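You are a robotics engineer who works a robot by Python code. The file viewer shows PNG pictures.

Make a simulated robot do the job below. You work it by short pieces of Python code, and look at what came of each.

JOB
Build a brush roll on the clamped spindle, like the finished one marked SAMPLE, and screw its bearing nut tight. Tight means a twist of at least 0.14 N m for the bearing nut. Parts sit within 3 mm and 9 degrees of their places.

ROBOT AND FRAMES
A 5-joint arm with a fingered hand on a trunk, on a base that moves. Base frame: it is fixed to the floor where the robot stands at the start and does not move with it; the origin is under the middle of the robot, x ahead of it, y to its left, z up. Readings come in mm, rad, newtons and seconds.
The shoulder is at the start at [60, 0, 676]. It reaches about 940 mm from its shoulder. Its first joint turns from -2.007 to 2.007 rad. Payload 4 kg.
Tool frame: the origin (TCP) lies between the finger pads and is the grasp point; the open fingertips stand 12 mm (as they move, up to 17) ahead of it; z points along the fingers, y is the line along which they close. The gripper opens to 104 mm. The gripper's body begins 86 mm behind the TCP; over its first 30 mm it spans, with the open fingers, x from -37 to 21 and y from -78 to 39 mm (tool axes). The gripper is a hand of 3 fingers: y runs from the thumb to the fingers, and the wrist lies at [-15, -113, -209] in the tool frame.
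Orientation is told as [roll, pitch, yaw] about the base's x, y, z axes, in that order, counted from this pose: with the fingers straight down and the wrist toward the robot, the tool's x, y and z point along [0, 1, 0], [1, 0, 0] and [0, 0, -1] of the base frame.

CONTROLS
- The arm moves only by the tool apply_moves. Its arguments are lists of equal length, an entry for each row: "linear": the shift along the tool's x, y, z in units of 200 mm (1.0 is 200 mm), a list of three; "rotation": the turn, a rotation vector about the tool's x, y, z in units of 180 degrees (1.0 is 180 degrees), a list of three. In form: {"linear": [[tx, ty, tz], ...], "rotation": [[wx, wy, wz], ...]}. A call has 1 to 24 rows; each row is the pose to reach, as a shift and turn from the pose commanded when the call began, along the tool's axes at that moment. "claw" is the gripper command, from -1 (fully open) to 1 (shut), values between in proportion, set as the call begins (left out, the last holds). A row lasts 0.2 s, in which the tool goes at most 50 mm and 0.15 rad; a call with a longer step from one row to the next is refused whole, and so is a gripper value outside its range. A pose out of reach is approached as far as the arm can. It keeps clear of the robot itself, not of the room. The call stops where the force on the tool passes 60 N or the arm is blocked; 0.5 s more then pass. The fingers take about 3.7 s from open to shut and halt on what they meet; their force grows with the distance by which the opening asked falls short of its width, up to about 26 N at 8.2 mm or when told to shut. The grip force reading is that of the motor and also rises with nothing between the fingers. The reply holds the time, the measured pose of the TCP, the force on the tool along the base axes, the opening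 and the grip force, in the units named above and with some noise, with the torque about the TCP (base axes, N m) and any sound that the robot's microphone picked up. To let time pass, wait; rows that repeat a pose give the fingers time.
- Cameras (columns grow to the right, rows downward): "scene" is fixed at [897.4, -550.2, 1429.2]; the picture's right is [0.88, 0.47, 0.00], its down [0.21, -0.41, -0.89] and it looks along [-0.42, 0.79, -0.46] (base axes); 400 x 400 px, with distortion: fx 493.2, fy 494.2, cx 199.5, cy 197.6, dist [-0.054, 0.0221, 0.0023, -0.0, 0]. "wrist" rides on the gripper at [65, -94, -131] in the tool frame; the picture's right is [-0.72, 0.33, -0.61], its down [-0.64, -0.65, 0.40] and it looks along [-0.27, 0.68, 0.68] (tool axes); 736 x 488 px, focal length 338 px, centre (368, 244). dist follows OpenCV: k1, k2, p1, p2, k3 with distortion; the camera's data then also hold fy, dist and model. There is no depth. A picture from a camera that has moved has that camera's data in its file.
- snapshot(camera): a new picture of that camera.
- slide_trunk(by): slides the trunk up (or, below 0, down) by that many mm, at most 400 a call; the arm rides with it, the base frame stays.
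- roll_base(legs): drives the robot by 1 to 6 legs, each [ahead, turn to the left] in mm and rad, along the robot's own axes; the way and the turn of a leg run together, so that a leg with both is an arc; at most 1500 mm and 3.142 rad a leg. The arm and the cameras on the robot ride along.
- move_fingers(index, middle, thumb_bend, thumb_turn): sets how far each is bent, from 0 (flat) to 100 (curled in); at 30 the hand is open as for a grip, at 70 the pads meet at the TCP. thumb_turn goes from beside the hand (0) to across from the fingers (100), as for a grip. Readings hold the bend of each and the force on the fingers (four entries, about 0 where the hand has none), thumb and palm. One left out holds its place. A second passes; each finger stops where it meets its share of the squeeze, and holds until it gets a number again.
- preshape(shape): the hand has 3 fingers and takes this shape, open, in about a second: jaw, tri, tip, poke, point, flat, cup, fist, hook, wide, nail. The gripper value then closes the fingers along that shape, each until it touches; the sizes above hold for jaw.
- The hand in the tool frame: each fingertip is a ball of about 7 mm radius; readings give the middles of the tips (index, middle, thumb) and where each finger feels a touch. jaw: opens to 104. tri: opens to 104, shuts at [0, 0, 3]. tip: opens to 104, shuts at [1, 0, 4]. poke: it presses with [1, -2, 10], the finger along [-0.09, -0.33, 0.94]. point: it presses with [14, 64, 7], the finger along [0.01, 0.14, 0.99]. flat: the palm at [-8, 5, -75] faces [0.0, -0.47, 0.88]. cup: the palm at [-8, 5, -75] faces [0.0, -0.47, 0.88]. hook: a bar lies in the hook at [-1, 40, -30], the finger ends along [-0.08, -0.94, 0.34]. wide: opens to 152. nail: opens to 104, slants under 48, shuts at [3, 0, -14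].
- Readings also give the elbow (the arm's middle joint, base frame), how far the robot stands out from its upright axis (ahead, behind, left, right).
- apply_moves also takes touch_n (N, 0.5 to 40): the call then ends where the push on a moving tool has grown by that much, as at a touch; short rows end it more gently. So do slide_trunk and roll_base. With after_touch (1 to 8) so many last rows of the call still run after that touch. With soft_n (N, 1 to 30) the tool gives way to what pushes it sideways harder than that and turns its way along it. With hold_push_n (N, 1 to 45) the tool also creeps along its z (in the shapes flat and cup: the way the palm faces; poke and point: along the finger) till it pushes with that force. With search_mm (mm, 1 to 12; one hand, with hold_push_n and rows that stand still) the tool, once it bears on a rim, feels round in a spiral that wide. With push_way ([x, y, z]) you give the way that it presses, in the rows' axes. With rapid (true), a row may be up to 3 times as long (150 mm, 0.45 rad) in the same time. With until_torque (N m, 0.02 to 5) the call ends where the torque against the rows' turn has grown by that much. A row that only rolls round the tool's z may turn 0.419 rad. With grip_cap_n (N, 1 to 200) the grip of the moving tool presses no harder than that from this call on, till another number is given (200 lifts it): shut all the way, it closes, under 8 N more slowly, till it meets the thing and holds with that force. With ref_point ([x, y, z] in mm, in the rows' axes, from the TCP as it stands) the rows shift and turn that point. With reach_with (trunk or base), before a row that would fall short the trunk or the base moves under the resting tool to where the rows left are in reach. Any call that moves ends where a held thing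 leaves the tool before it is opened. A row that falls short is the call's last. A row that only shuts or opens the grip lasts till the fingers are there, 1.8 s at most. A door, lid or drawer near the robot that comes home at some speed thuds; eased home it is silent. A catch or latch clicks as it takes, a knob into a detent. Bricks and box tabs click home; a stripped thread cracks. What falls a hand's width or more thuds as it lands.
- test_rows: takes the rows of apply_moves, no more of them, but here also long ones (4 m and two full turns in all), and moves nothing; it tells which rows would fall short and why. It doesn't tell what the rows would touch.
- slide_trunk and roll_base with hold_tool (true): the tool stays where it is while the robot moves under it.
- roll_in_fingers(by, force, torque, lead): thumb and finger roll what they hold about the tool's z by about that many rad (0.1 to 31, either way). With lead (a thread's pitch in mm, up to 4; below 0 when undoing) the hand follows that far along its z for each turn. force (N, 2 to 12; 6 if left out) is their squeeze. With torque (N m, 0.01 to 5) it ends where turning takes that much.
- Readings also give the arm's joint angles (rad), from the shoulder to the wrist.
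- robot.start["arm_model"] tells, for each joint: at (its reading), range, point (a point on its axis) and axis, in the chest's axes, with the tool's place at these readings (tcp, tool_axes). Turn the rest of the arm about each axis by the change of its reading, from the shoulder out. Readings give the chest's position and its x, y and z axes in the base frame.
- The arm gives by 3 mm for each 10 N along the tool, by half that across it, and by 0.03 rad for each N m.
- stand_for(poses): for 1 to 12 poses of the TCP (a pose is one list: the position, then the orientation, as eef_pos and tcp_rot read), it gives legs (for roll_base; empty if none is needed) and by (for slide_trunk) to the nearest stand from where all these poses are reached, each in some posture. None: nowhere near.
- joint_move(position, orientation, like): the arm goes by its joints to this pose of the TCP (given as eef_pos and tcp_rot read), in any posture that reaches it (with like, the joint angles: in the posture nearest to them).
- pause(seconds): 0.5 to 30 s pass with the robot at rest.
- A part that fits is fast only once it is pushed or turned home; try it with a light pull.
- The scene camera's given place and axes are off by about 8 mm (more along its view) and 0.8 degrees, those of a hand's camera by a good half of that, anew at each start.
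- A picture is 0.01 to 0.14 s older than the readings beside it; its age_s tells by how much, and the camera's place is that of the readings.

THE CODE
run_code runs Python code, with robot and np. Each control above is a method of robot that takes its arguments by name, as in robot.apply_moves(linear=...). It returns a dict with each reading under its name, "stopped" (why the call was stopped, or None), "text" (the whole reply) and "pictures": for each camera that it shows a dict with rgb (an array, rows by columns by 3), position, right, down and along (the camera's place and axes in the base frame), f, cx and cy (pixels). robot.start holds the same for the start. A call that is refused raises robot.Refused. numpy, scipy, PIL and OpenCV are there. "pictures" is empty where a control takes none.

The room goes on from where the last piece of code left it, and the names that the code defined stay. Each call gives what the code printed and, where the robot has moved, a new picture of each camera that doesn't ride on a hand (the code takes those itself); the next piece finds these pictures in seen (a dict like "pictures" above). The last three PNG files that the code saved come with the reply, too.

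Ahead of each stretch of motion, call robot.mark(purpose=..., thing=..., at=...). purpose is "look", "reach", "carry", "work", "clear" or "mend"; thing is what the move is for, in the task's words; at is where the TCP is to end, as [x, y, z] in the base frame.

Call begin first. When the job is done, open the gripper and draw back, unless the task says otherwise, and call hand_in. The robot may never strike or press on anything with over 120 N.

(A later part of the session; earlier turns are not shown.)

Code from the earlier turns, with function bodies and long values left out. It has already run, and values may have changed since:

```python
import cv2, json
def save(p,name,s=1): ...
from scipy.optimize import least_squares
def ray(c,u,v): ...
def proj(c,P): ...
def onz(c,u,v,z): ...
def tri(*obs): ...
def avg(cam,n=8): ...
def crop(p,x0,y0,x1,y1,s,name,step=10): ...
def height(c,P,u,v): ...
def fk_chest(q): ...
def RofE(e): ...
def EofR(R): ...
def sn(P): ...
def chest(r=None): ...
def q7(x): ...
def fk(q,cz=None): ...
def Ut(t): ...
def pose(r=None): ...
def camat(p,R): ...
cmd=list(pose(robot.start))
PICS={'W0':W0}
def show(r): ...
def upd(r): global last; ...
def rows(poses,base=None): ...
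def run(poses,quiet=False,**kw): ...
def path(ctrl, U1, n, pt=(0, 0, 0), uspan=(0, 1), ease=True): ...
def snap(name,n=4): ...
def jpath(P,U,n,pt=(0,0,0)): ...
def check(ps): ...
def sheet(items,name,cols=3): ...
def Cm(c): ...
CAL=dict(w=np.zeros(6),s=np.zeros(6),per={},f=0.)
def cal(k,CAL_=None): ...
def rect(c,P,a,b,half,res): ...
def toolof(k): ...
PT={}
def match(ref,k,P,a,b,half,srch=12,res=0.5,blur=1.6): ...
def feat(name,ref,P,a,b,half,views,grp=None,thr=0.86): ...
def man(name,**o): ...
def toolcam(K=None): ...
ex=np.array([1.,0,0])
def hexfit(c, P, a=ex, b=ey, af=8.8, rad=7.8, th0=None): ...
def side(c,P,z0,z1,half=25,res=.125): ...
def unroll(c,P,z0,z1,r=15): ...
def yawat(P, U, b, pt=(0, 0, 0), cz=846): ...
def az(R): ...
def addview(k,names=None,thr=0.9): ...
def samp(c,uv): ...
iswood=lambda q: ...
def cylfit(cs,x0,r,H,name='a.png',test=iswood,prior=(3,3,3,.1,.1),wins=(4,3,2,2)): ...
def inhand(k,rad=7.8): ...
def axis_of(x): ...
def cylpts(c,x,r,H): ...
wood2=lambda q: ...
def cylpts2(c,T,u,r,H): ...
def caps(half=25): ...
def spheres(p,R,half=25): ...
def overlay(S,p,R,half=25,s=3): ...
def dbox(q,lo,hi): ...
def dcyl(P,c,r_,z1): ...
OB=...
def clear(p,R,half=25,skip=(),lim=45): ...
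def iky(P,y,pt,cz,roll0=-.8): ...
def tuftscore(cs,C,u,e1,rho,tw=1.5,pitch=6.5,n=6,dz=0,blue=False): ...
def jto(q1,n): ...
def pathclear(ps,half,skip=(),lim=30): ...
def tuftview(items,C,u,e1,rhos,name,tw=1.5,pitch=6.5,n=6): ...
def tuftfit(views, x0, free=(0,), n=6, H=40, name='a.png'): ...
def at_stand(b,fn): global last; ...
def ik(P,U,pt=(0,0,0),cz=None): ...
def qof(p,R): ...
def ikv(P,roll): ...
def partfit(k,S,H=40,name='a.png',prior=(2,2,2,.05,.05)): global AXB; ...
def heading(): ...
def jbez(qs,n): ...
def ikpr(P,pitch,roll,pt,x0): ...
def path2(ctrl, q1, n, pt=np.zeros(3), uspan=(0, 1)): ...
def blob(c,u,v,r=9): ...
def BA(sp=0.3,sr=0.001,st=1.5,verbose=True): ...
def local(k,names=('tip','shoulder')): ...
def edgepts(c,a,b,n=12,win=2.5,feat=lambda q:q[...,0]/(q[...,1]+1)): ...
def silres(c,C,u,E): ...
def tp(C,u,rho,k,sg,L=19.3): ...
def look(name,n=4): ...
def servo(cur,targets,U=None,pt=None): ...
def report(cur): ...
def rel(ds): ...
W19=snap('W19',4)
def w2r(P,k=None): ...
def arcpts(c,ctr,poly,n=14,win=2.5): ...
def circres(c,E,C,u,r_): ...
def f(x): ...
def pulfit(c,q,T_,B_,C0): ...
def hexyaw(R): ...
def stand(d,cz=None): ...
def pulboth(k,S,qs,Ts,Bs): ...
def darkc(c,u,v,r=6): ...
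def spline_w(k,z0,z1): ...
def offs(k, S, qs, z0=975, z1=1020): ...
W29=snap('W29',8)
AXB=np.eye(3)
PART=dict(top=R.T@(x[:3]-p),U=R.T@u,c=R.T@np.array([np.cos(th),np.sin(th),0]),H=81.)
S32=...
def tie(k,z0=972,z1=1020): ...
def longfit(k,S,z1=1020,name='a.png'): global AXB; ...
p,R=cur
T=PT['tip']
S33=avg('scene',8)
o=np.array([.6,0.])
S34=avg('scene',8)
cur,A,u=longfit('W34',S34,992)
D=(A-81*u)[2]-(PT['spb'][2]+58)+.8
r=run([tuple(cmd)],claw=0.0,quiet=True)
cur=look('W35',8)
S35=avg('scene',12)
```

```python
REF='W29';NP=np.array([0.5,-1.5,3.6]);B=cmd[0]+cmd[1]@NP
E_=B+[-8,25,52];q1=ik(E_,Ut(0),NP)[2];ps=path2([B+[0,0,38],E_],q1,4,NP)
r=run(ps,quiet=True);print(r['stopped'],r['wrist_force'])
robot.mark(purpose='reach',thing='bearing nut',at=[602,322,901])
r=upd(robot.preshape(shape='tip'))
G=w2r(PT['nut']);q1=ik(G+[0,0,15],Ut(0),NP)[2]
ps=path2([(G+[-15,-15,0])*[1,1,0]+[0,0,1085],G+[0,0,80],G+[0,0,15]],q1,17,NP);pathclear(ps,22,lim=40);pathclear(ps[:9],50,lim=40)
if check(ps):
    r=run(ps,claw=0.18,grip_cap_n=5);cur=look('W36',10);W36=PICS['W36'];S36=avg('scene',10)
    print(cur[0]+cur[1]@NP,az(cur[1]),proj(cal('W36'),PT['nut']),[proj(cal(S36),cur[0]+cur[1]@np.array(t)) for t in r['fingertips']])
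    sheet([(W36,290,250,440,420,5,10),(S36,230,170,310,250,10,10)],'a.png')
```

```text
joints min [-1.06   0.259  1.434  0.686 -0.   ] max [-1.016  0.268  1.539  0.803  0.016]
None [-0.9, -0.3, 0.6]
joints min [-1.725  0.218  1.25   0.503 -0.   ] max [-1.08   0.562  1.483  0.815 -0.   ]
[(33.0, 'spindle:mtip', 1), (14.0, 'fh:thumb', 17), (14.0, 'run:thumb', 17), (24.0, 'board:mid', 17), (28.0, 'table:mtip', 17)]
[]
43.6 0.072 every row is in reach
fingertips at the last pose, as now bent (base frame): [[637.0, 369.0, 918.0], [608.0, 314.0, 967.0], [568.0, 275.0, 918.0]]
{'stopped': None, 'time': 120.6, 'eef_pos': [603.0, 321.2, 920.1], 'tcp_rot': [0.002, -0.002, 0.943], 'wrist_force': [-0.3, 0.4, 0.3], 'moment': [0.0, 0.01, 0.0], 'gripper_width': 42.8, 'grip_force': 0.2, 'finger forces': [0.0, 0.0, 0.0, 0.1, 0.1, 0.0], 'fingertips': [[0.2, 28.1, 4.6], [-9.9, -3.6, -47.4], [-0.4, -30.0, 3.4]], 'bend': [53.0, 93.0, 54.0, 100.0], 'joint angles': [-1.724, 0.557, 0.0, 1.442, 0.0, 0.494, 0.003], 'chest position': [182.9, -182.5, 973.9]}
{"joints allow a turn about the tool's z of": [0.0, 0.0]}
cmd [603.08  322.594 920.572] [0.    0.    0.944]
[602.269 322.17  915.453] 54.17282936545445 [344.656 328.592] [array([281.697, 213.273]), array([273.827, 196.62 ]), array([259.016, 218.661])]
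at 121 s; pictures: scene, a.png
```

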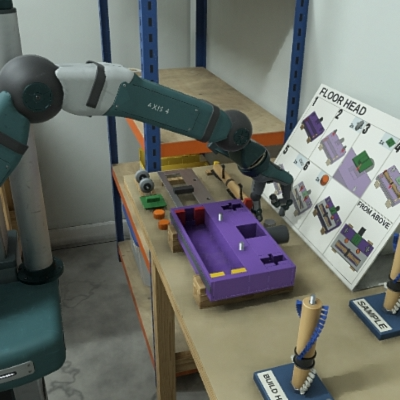

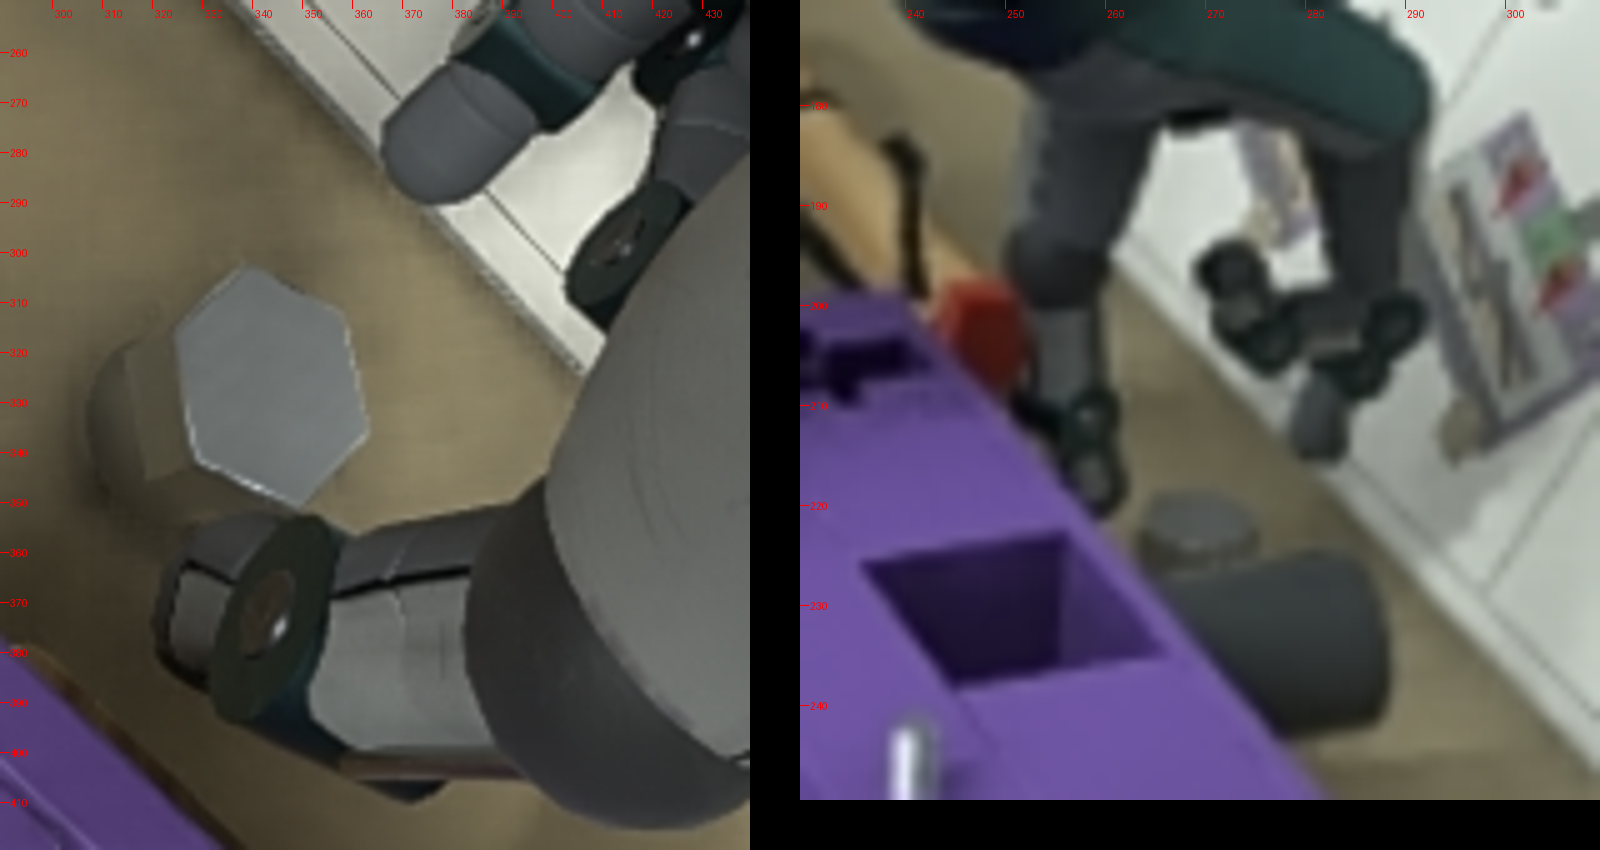

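```python
CAL['per']['W36'][2]+=1.2;cur=toolof('W36');h=hexfit(cal('W36'),PT['nut'],af=24,rad=15.2,th0=35);P_=cur[0]+cur[1]@NP;d=h[0]-P_;print(h,d,cur[1].T@d)
BOT=NP;D=-d[2]+4.4
r=run(rel([np.r_[d[:2]*.9,-z*D] for z in(.25,.7,1)]),quiet=True);print(r['stopped'],r['wrist_force'],r['finger forces'])
if not r['stopped'] and max(r['finger forces'])<1: r=run([tuple(cmd)],claw=1,grip_cap_n=5)
cur=look('W37',10);W37=PICS['W37'];S37=avg('scene',10)
sheet([(W37,310,260,430,380,7,10),(S37,235,185,305,255,12,10)],'a.png')
```

```text
(array([602.736, 323.258, 901.675]), np.float64(34.7), np.float64(24.31), 10.1) [  0.467   1.088 -14.978] [ 0.215  1.105 14.983]
None [0.2, -0.9, -0.4] [0.0, 0.1, 0.1, 0.1, 0.0, 0.1]
{'stopped': None, 'time': 123.2, 'eef_pos': [602.9, 322.4, 898.8], 'tcp_rot': [0.002, -0.002, 0.943], 'wrist_force': [0.0, -0.2, 0.0], 'moment': [-0.06, 0.02, 0.02], 'gripper_width': 22.2, 'grip_force': 5.0, 'finger forces': [3.8, 0.1, 0.1, 0.0, 3.7, 0.1], 'fingertips': [[0.2, 19.2, 4.0], [-8.2, -4.6, -51.4], [0.6, -17.2, 3.1]], 'bend': [61.0, 96.0, 62.0, 100.0], 'joint angles': [-1.726, 0.581, 0.0, 1.463, 0.0, 0.45, 0.003], 'chest position': [183.0, -182.4, 973.9]}
{'mean force': [-0.19, -0.11, 0.07], 'touch': [[0.0, 13.8, 3.9], None, [1.1, -10.4, 2.8]], "joints allow a turn about the tool's z of": [0.0, 0.0]}
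cmd [603.5   323.574 901.194] [-0.     0.     0.945]
at 123 s; pictures: scene, a.png
```

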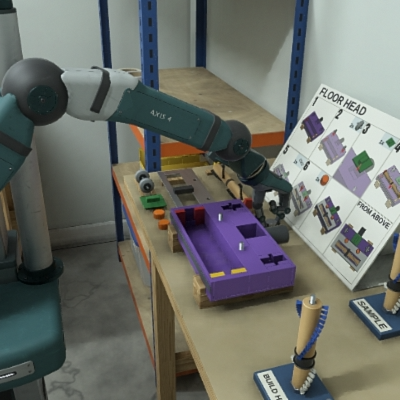

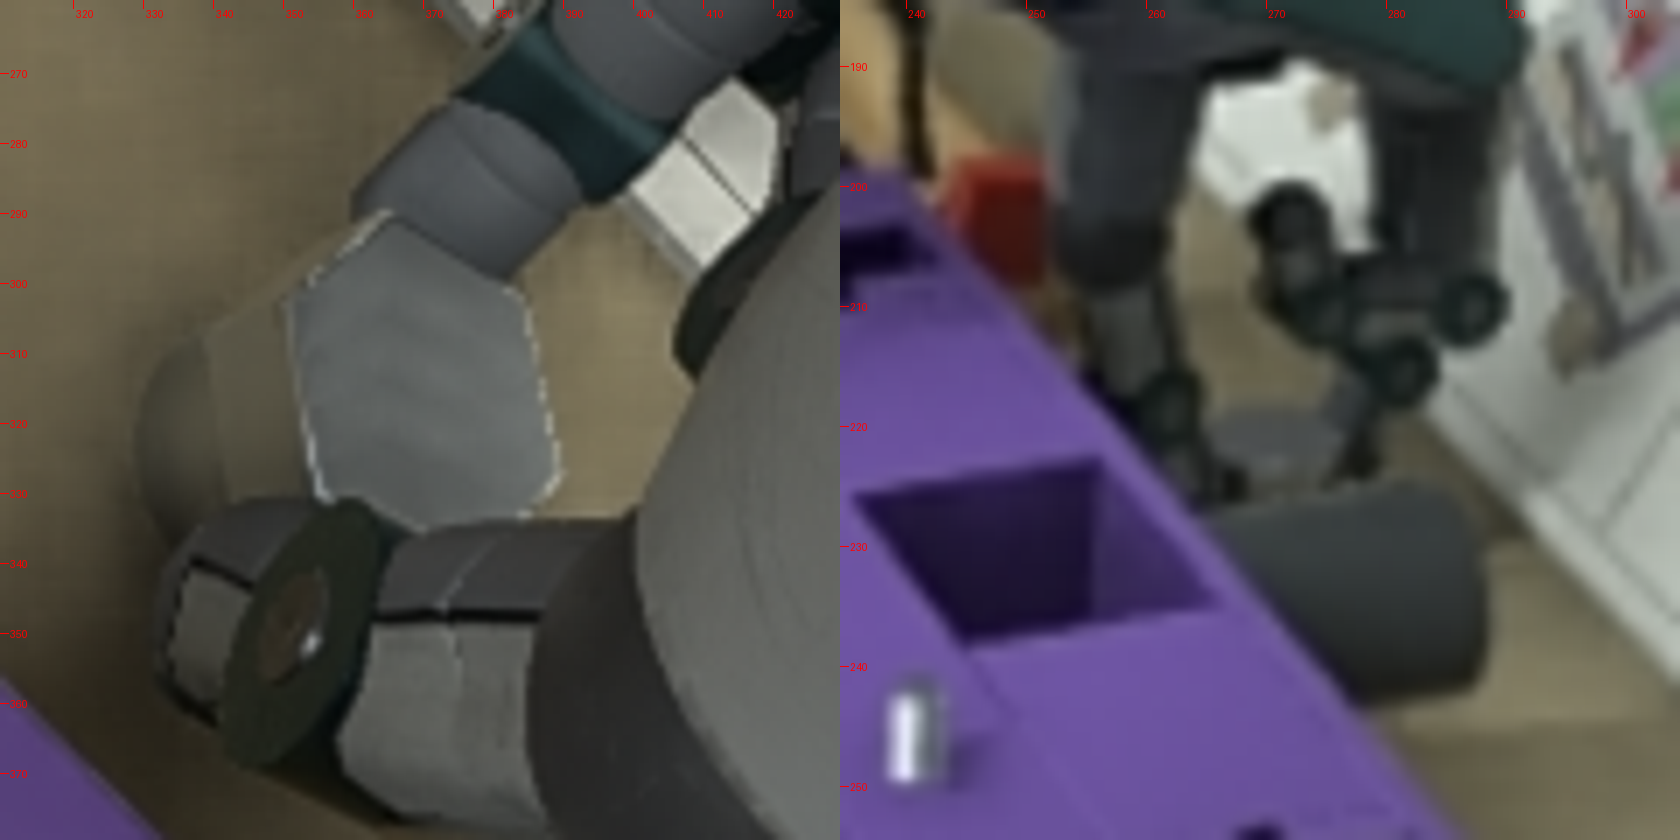

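```python
robot.mark(purpose='carry',thing='bearing nut',at=[797,-73,1070])
r=run(rel([(0,0,z) for z in(3,10,19,30,40)]),quiet=True);print(r['stopped'],r['gripper_width'],r['finger forces'],r['fingertips'])
cur=look('W38',10);W38=PICS['W38'];S38=avg('scene',10)
sheet([(W38,310,260,430,380,7,10),(S38,240,170,310,240,12,10)],'a.png')
sheet([(W36,295,290,375,370,11,5)],'b.png')
```

```text
None 22.3 [3.8, 0.0, 0.1, 0.0, 3.7, 0.0] [[0.2, 19.2, 4.0], [-9.1, -2.5, -57.0], [0.6, -17.2, 3.1]]
at 125 s; pictures: scene, a.png, b.png
```

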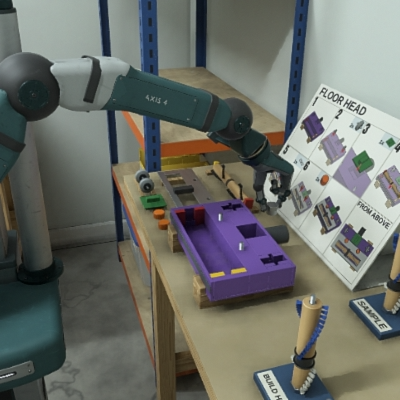

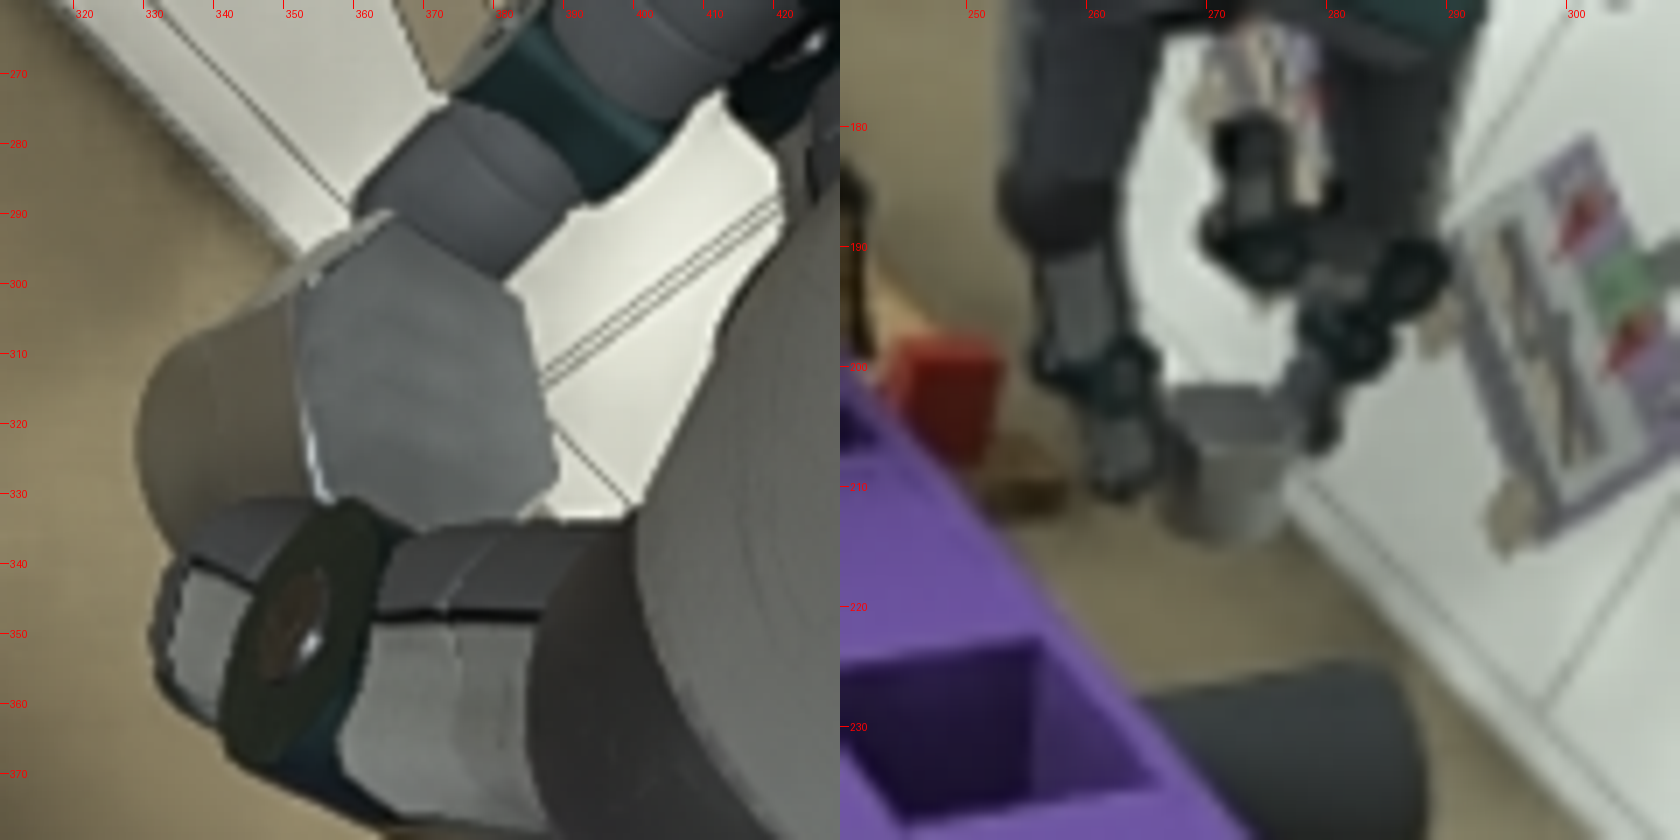

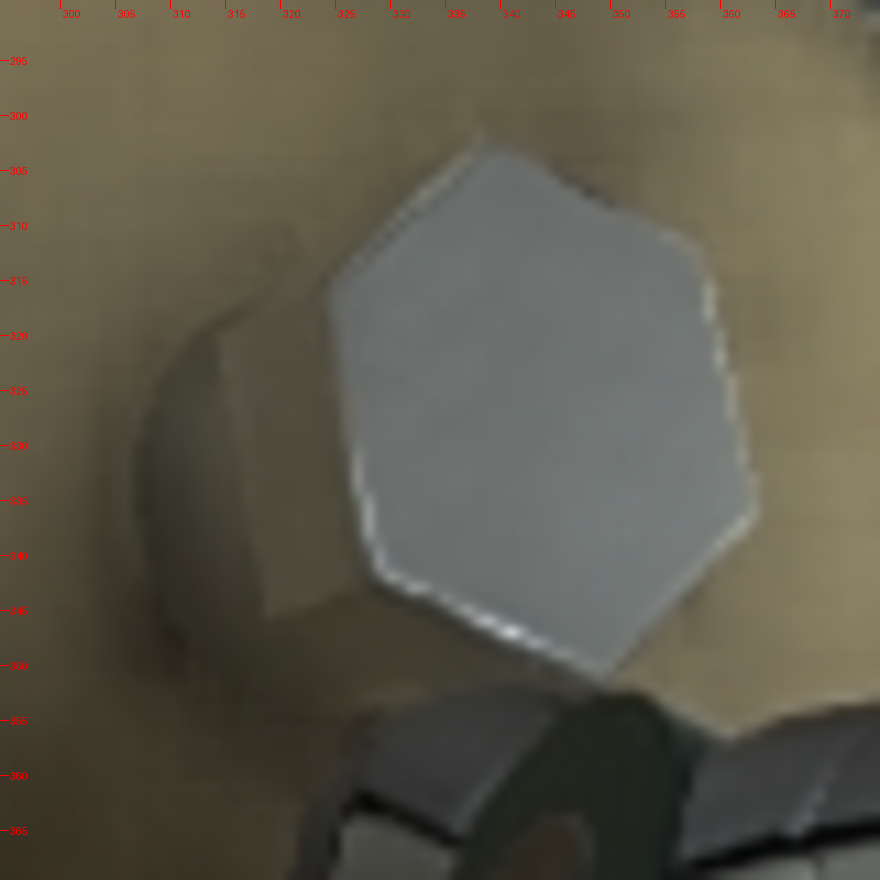

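```python
K36=[(358.6,312.0),(338.8,301.8),(324.5,316.2),(328.7,341.8),(349.6,351.2),(363.5,335.8)];L36={2:(314.4,320.2),3:(318.6,345.6)};B36=[(312.5,319.3),(308.8,324.3),(306.8,331),(307.2,338),(310,345),(316,351.5)]
K38=[(384.2,301.3),(365.7,290.2),(351.2,301.8),(355.0,330.3),None,(389.7,328.3)];L38={2:(338.6,306.8)};B38=[(334.5,309),(330.5,314),(328.7,321),(329.5,329),(333.2,336.5)]
def nutres(c,x,m,K,L,Bt):
    C=x[:3];u=np.r_[x[3:5],1];u/=np.linalg.norm(u);a=ex-(ex@u)*u;a/=np.linalg.norm(a);b=np.cross(u,a);e=lambda i:np.cos(x[5]+i*np.pi/3)*a+np.sin(x[5]+i*np.pi/3)*b
    return np.concatenate([proj(c,C+m[0]*e(i))-q for i,q in enumerate(K) if q]+[proj(c,C+m[0]*e(i)-m[1]*u)-q for i,q in L.items()]+[circres(c,Bt,C-m[3]*u,u,m[2])])
s=least_squares(lambda y:nutres(cal('W36'),np.r_[y[:2],PT['nut'][2],0,0,y[2]],y[3:],K36,L36,B36),np.r_[PT['nut'][:2],.6,13.6,8,11,21]);NM=s.x[3:];print(s.x,s.fun.std())
p,R=cur
s=least_squares(lambda y:np.r_[nutres(cal('W38'),y,NM,K38,L38,B38),((R.T@(y[:3]-p))[2]+1.7)*.3],np.r_[p+[0,0,2],0,0,.6]);x=s.x;u=np.r_[x[3:5],1];u/=np.linalg.norm(u)
print(s.fun.round(1),R.T@(x[:3]-p),R.T@u,np.degrees(x[3:]))
```

```text
[602.66  323.085   0.624  13.512  10.1    11.154  21.516] 0.22170221530650655
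[ 0.4  1.   0.4 -0.5 -0.6  0.4  0.1 -0.5 -0.  -0.8  0.2  0.8 -0.6 -0.1  0.1  0.1 -0.3  0. ] [-0.908  1.64  -1.595] [-0.025  0.016 -1.   ] [ 1.846 -0.228 32.156]
at 125 s; pictures: none, as the robot has not moved
```

```python
U_=np.array([-.012,.007,-1]);PART=dict(top=R.T@(x[:3]-p),U=U_/np.linalg.norm(U_),c=R.T@np.array([np.cos(x[5]),np.sin(x[5]),0]),H=21.5);BOT=PART['top']-21.5*PART['U']
B=cmd[0]+cmd[1]@BOT;T=w2r(PT['tip']);q1=ik(T+[0,0,8],PART['U'],BOT)[2]
ps=path2([B+[0,0,110],T+[-25,50,50],T+[0,0,8]],q1,19,BOT);pathclear(ps,12,skip=('long',));print(min(OB['fh'](p+R@BOT)-14 for p,R in ps))
if check(ps):
    r=run(ps);cur=look('W39',10);W39=PICS['W39'];S39=avg('scene',12);report(cur)
    sheet([(W39,270,265,410,395,7,10),(S39,287,260,342,320,15,5)],'a.png')
```

```text
joints min [-1.723  0.21   1.324  0.576 -0.02 ] max [-1.016  0.537  1.45   0.851 -0.001]
[(19.0, 'spindle:itip', 19)]
46.93464996374322
37.2 0.06 every row is in reach
fingertips at the last pose, as now bent (base frame): [[813.0, -68.0, 1076.0], [794.0, -81.0, 1137.0], [778.0, -77.0, 1077.0]]
{'stopped': None, 'time': 129.0, 'eef_pos': [795.6, -71.6, 1080.0], 'tcp_rot': [-0.013, -0.005, 0.256], 'wrist_force': [0.2, 0.2, -0.6], 'moment': [0.03, -0.01, 0.01], 'gripper_width': 22.3, 'grip_force': 4.8, 'finger forces': [3.8, 0.0, 0.0, 0.0, 3.7, 0.0], 'fingertips': [[0.2, 19.2, 4.0], [-9.1, -2.5, -57.0], [0.6, -17.2, 3.1]], 'bend': [61.0, 99.0, 62.0, 100.0], 'joint angles': [-1.018, 0.239, 0.0, 1.454, 0.0, 0.798, -0.023], 'chest position': [183.0, -182.5, 973.9]}
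{'touch': [[0.3, 14.8, 4.0], None, [0.8, -10.8, 2.6]], "joints allow a turn about the tool's z of": [0.0, 0.0]}
cmd [ 794.829  -72.299 1079.803] [-0.012 -0.007  0.252]
bottom-tip [ 0.59  -0.483  7.937] lean [0.051 0.079] az 14.8
at 129 s; pictures: scene, a.png
```

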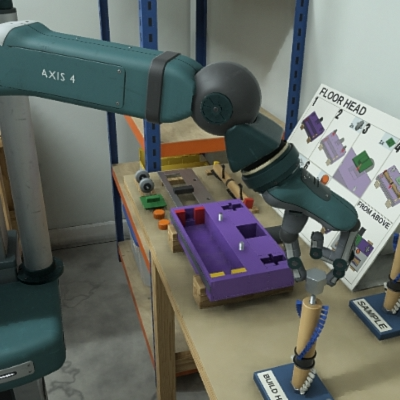

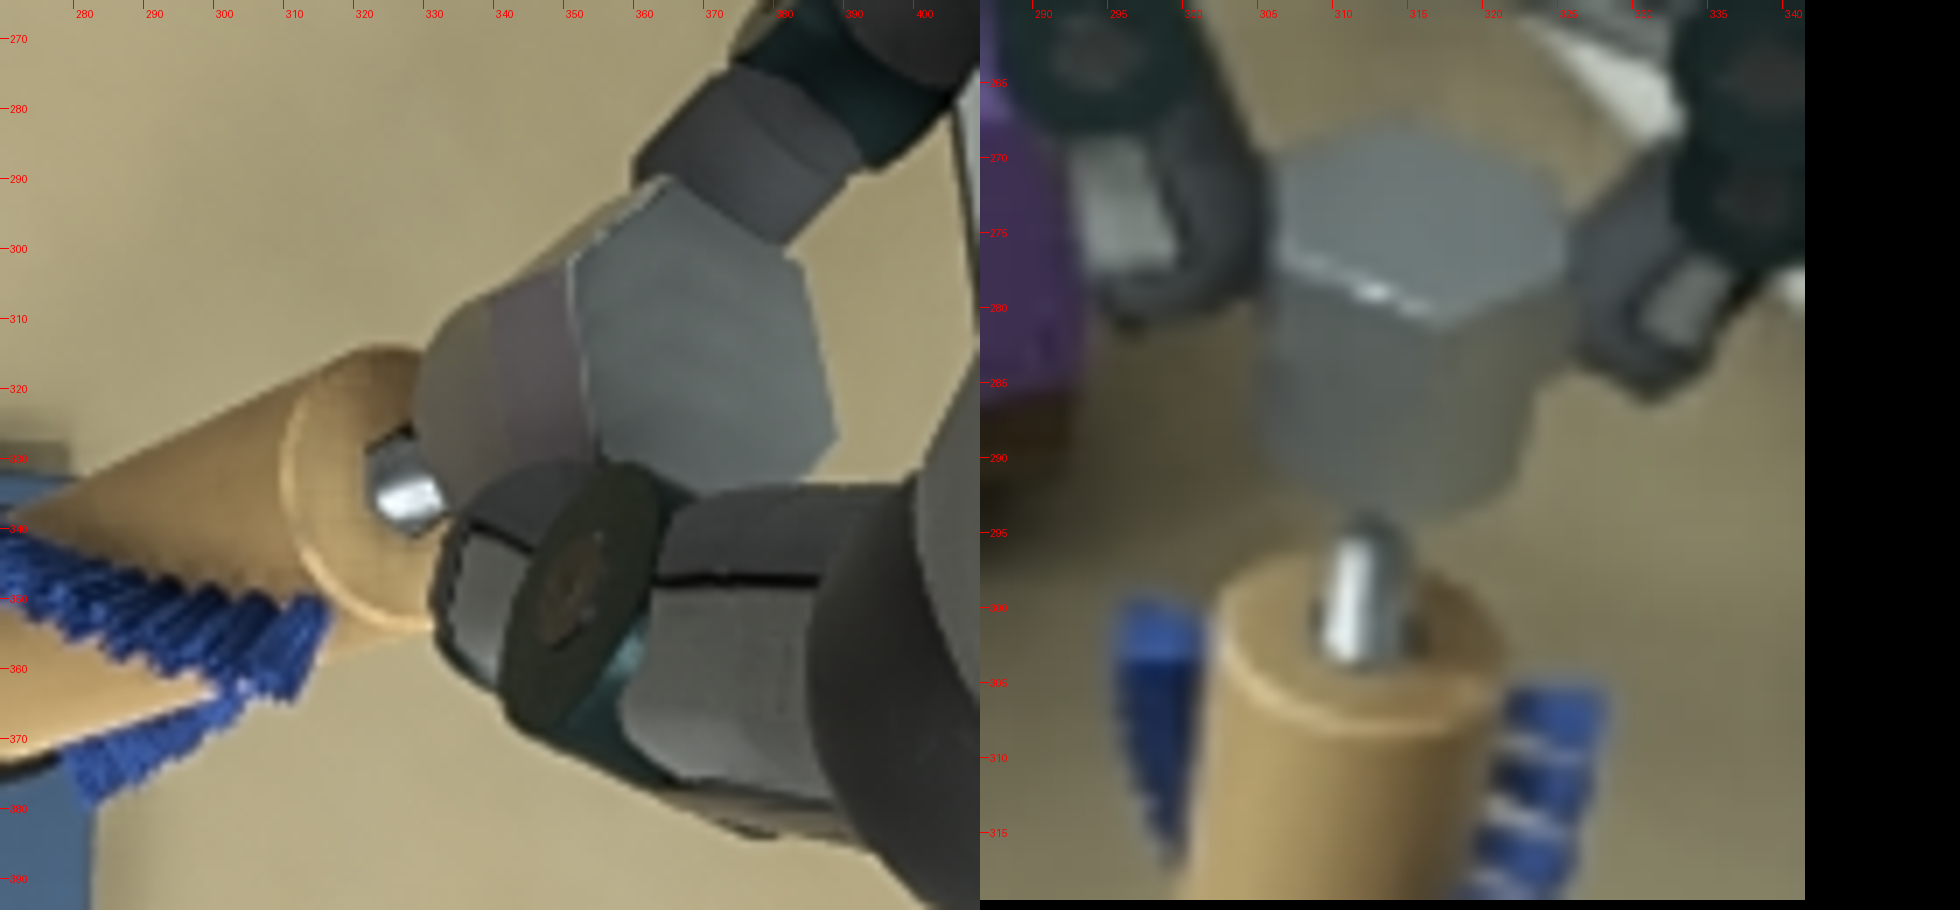

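```python
s_=local(S39);c=cal('W39');AXB=np.eye(3)
xl=cylfit([c],np.r_[PT['tip'][:2],1040.4,0,0],12,81,'b.png',test=wood2,wins=(4,3,2,2),prior=(3,3,.01,1e-4,1e-4));qtop=proj(c,xl[:3]);print(qtop)
KS=[(325.9,277.7),(325.0,271.5),(315.0,267.8),(306.2,271.1),(306.5,276.9),(317.2,280.8)]
BS=arcpts(s_,None,[(305.3,289.5),(306.6,291.5),(308.5,293)],4,1.6).tolist()+[(317,294.2),(320,292.9),(322.2,290.6)]
K39=[(384.2,301.6),(365.3,290.0),(351.0,302.0),(355.0,330.3),None,(389.3,327.6)];L39={2:(338.6,306.6)};B39=[(334.5,308.6),(330.5,313.8),(328.7,321),(329.5,329),(333.0,336.3)]
def f(y):
    cc=dict(c);cc['position']=c['position']+y[6:9]
    return np.r_[nutres(cc,y,NM,K39,L39,B39)/.5,nutres(s_,y,NM,KS,{},BS)/.35,(proj(cc,np.r_[PT['tip'][:2],1040.4])-qtop)/.3,y[6:9]/1.5]
s=least_squares(f,np.r_[PT['tip']+[0,0,29],0,0,-.1,0,0,0],loss='soft_l1');x=s.x;u=np.r_[x[3:5],1];u/=np.linalg.norm(u)
print(s.fun.round(1));print('bottom-tip',x[:3]-21.5*u-PT['tip'],'top',x[:3]-PT['tip'],np.degrees(x[3:6]),x[6:],np.sqrt(np.diag(np.linalg.inv(s.jac.T@s.jac))))
CAL['per']['W39'][:3]+=x[6:9];cur=toolof('W39');p,R=cur;print(R.T@(x[:3]-p),R.T@u)
```

```text
top [ 797.811  -73.855 1040.4  ] lean deg [0.    0.001] sd [0.083 0.051 0.01 ] [0.006 0.006]
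[327.875 333.739]
[ 0.6  1.5  1.1 -0.6 -1.2  0.6 -0.2 -0.9  0.6 -0.2 -0.   2.3 -0.6 -0.2 -0.1 -0.1 -0.8  2.2  1.1  0.5 -0.7 -0.7 -1.4 -1.8 -3.3  0.4 -0.5  0.3  0.3 -1.5 -0.1
  1.6 -0.2 -0.2 -2.  -2.1  0.3 -0.8 -0.4  0.9  0.2]
bottom-tip [-0.463  1.095  8.321] top [-0.182  0.998 29.819] [ 0.749 -0.257 -7.27 ] [-0.597  1.358  0.267] [0.181 0.212 0.207 0.014 0.012 0.01  0.599 0.288 0.858]
[-0.769  1.476 -1.714] [-0.021  0.017 -1.   ]
at 129 s; pictures: b.png
```

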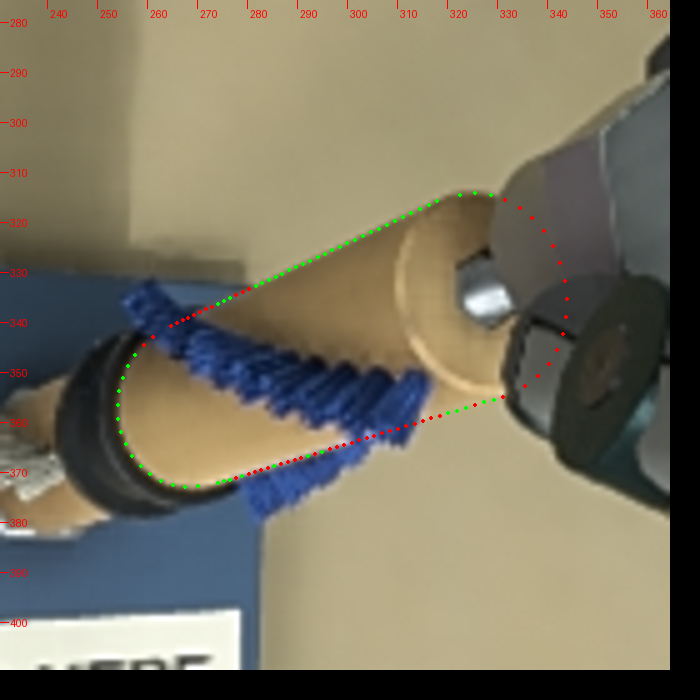

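```python
REF='W39';PART.update(top=R.T@(x[:3]-p),U=R.T@u);BOT=PART['top']-21.5*PART['U'];TOP39=x[:3].copy()
def shift(Sa,Sb,box,rng=16):
    x0,y0,x1,y1=box;up=lambda I:cv2.resize(np.asarray(I,'float32'),None,fx=8,fy=8,interpolation=cv2.INTER_CUBIC)
    M=cv2.matchTemplate(up(Sb['rgb'][y0-rng:y1+rng,x0-rng:x1+rng]),up(Sa['rgb'][y0:y1,x0:x1]),cv2.TM_CCOEFF_NORMED);_,v,_,l=cv2.minMaxLoc(M);return np.array(l)/8-rng,v
def nutoff(k,S):
    global AXB
    c=cal(k);AXB=np.eye(3);xl=cylfit([c],np.r_[PT['tip'][:2],1040.4,0,0],12,81,'/tmp/t.bmp',test=wood2,wins=(4,3,2,2),prior=(3,3,.01,1e-4,1e-4));qt=proj(c,xl[:3])
    d,v=shift(S39,S,(296,268,333,286));qs=proj(s_,TOP39)+d;p,R=toolof(k);A=p+R@PART['top']
    y=least_squares(lambda y:np.r_[(proj(c,np.r_[PT['tip'][:2],1040.4]-y)-qt)/.3,(proj(s_,A+y)-qs)/.15],np.zeros(3));o=p+R@BOT+y.x-PT['tip'];print('match',round(v,2),y.fun,'bottom-tip',o);return o
r=run(rel([(.3,-.8,-2),(.4,-1.05,-5),(.4,-1.05,-7.3)]),quiet=True);print(r['stopped'],r['wrist_force'])
cur=look('W40',8);S40=avg('scene',10);o=nutoff('W40',S40)
sheet([(PICS['W40'],270,265,410,395,7,10),(S40,287,260,342,320,15,5)],'a.png')
```

```text
None [-1.3, -0.2, 0.1]
top [ 798.641  -71.541 1040.4  ] lean deg [0. 0.] sd [0.084 0.047 0.01 ] [0.006 0.006]
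match 0.97 [ 0.131 -0.315  0.338 -0.133] bottom-tip [-0.383 -0.897  0.519]
at 130 s; pictures: scene, a.png
```

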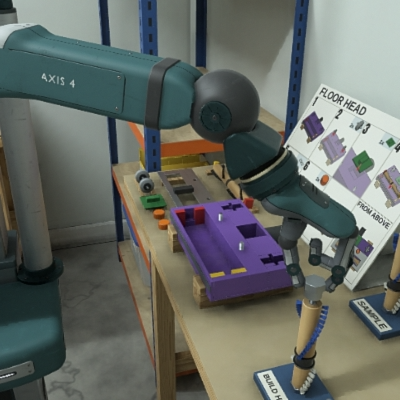

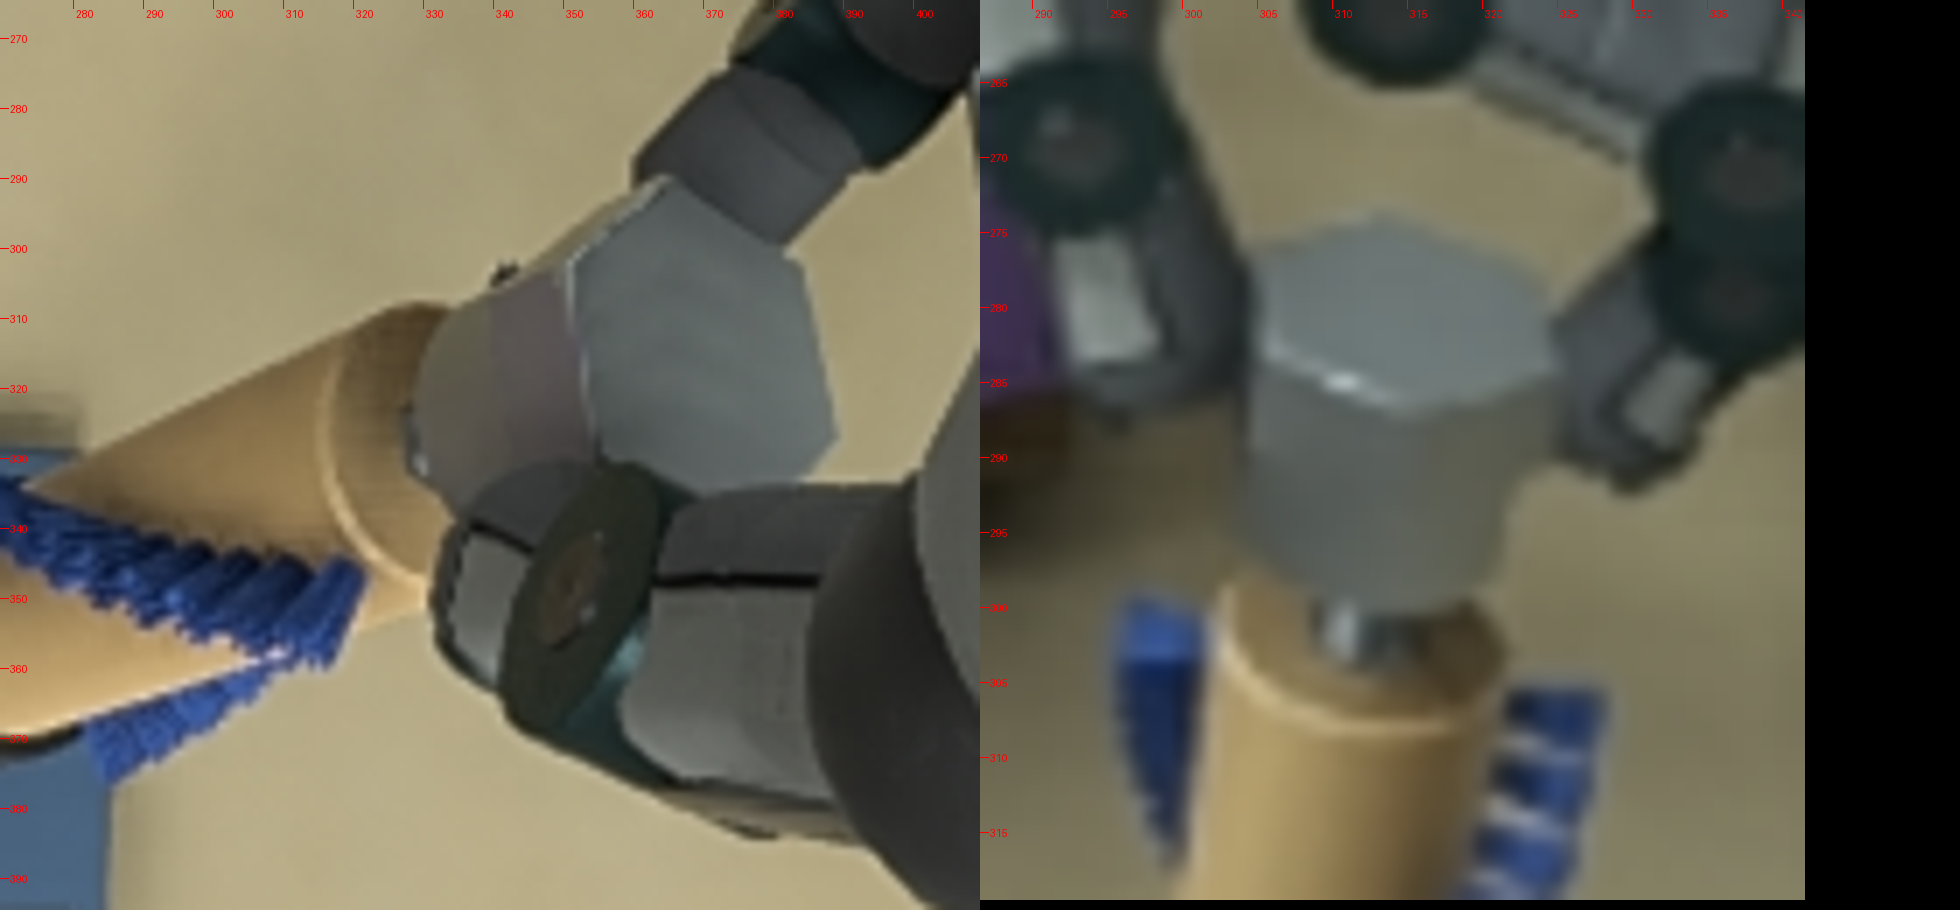

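```python
r=run(rel([(.35,.55,-z) for z in(.3,1,1.8,2.6,3.4,4.2,5)]),quiet=False,touch_n=1.8)
cur=look('W41',8);S41=avg('scene',10);o=nutoff('W41',S41)
sheet([(PICS['W41'],270,265,410,395,7,10),(S41,287,260,342,320,15,5)],'a.png')
```

```text
{'stopped': None, 'time': 131.4, 'eef_pos': [796.3, -70.6, 1067.6], 'tcp_rot': [-0.013, -0.005, 0.256], 'wrist_force': [0.7, 0.7, -0.7], 'moment': [0.0, -0.02, 0.03], 'gripper_width': 22.3, 'grip_force': 5.5, 'finger forces': [3.6, 0.0, 0.0, 0.0, 3.7, 0.1], 'fingertips': [[0.2, 19.2, 4.0], [-9.1, -2.5, -57.0], [0.6, -17.2, 3.1]], 'bend': [61.0, 99.0, 62.0, 100.0], 'joint angles': [-1.016, 0.243, 0.0, 1.485, 0.0, 0.763, -0.023], 'chest position': [183.0, -182.5, 973.9]}
{'touch': [[-0.5, 13.7, 3.8], None, [0.8, -10.7, 3.0]], "joints allow a turn about the tool's z of": [0.0, 0.0]}
cmd [ 795.578  -72.798 1067.503] [-0.012 -0.007  0.252]
top [ 797.492  -71.189 1040.4  ] lean deg [-0. -0.] sd [0.083 0.052 0.01 ] [0.006 0.006]
match 0.98 [-0.247  0.597 -0.654  0.262] bottom-tip [ 0.214  0.5   -4.26 ]
at 131 s; pictures: scene, a.png
```

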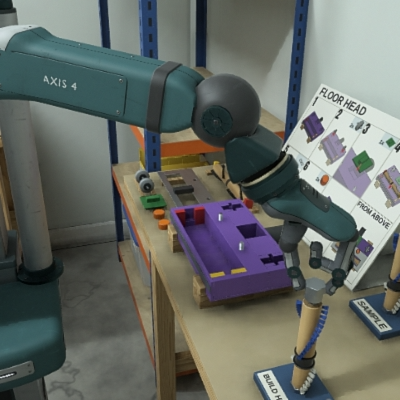

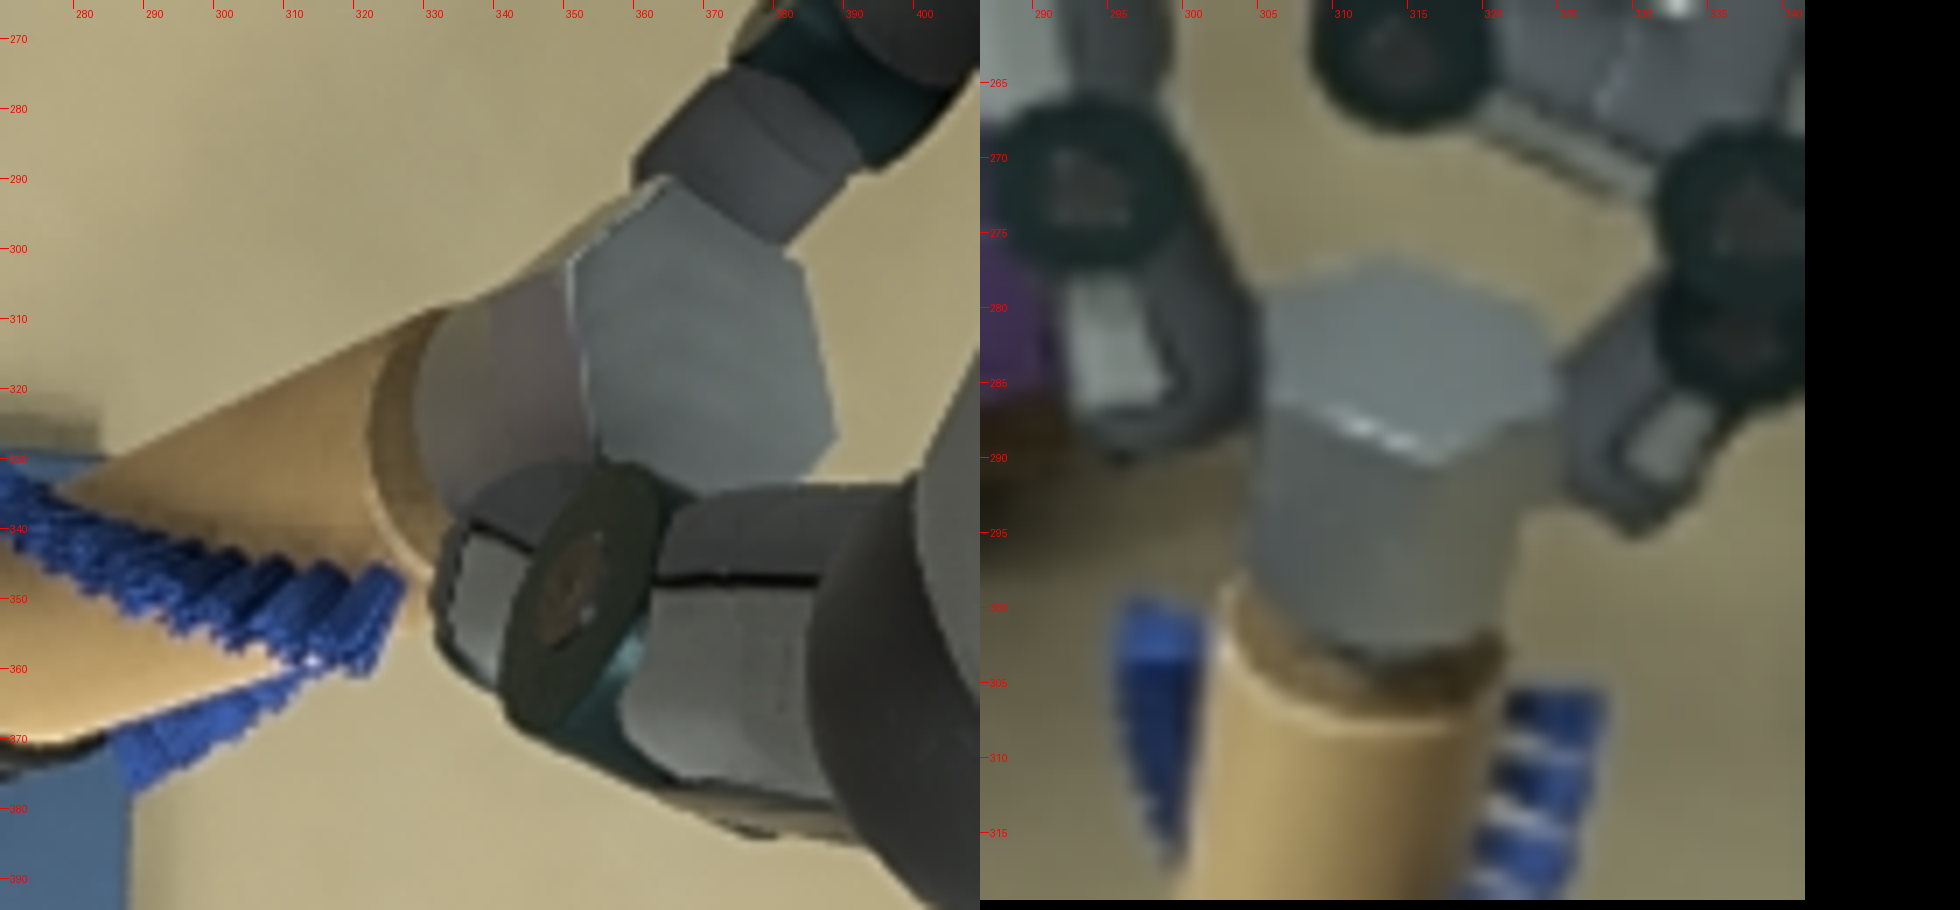

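```python
r=run(rel([(0,0,-z) for z in(.6,1.2,1.8,2.4,3.0,3.6,4.2,4.8,5.4,6.0)]),quiet=False,touch_n=1.5)
cur=look('W42',8);S42=avg('scene',10);o=nutoff('W42',S42)
sheet([(PICS['W42'],270,265,410,395,7,10),(S42,287,260,342,320,15,5)],'a.png')
```

```text
{'stopped': "stopped in row 5: the force on the tool changed by as much as was asked; the commanded pose now lies on the row's line, as far along as the tool got", 'time': 132.9, 'eef_pos': [794.9, -72.0, 1065.5], 'tcp_rot': [-0.013, -0.005, 0.256], 'wrist_force': [0.9, 0.2, -0.9], 'moment': [-0.01, 0.0, 0.0], 'gripper_width': 21.9, 'grip_force': 4.7, 'finger forces': [3.8, 0.1, 0.1, 0.0, 3.5, 0.0], 'fingertips': [[-0.9, 17.5, 3.9], [-9.1, -2.5, -57.0], [0.6, -17.2, 3.1]], 'bend': [61.0, 99.0, 63.0, 100.0], 'joint angles': [-1.016, 0.241, 0.0, 1.492, 0.0, 0.756, -0.023], 'chest position': [183.0, -182.5, 973.9]}
{'touch': [[0.1, 14.2, 3.7], None, [1.5, -10.7, 3.4]], "joints allow a turn about the tool's z of": [0.0, 0.0], 'stopped in row 5': "the force on the tool changed by as much as was asked; the commanded pose now lies on the row's line, as far along as the tool got"}
cmd [ 794.9  -72.  1065.5] [-0.013 -0.005  0.256]
top [ 797.66   -72.406 1040.4  ] lean deg [0.    0.001] sd [0.109 0.056 0.01 ] [0.006 0.006]
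match 0.97 [ 0.249 -0.605  0.665 -0.271] bottom-tip [ 0.026  0.151 -6.253]
at 133 s; pictures: scene, a.png
```

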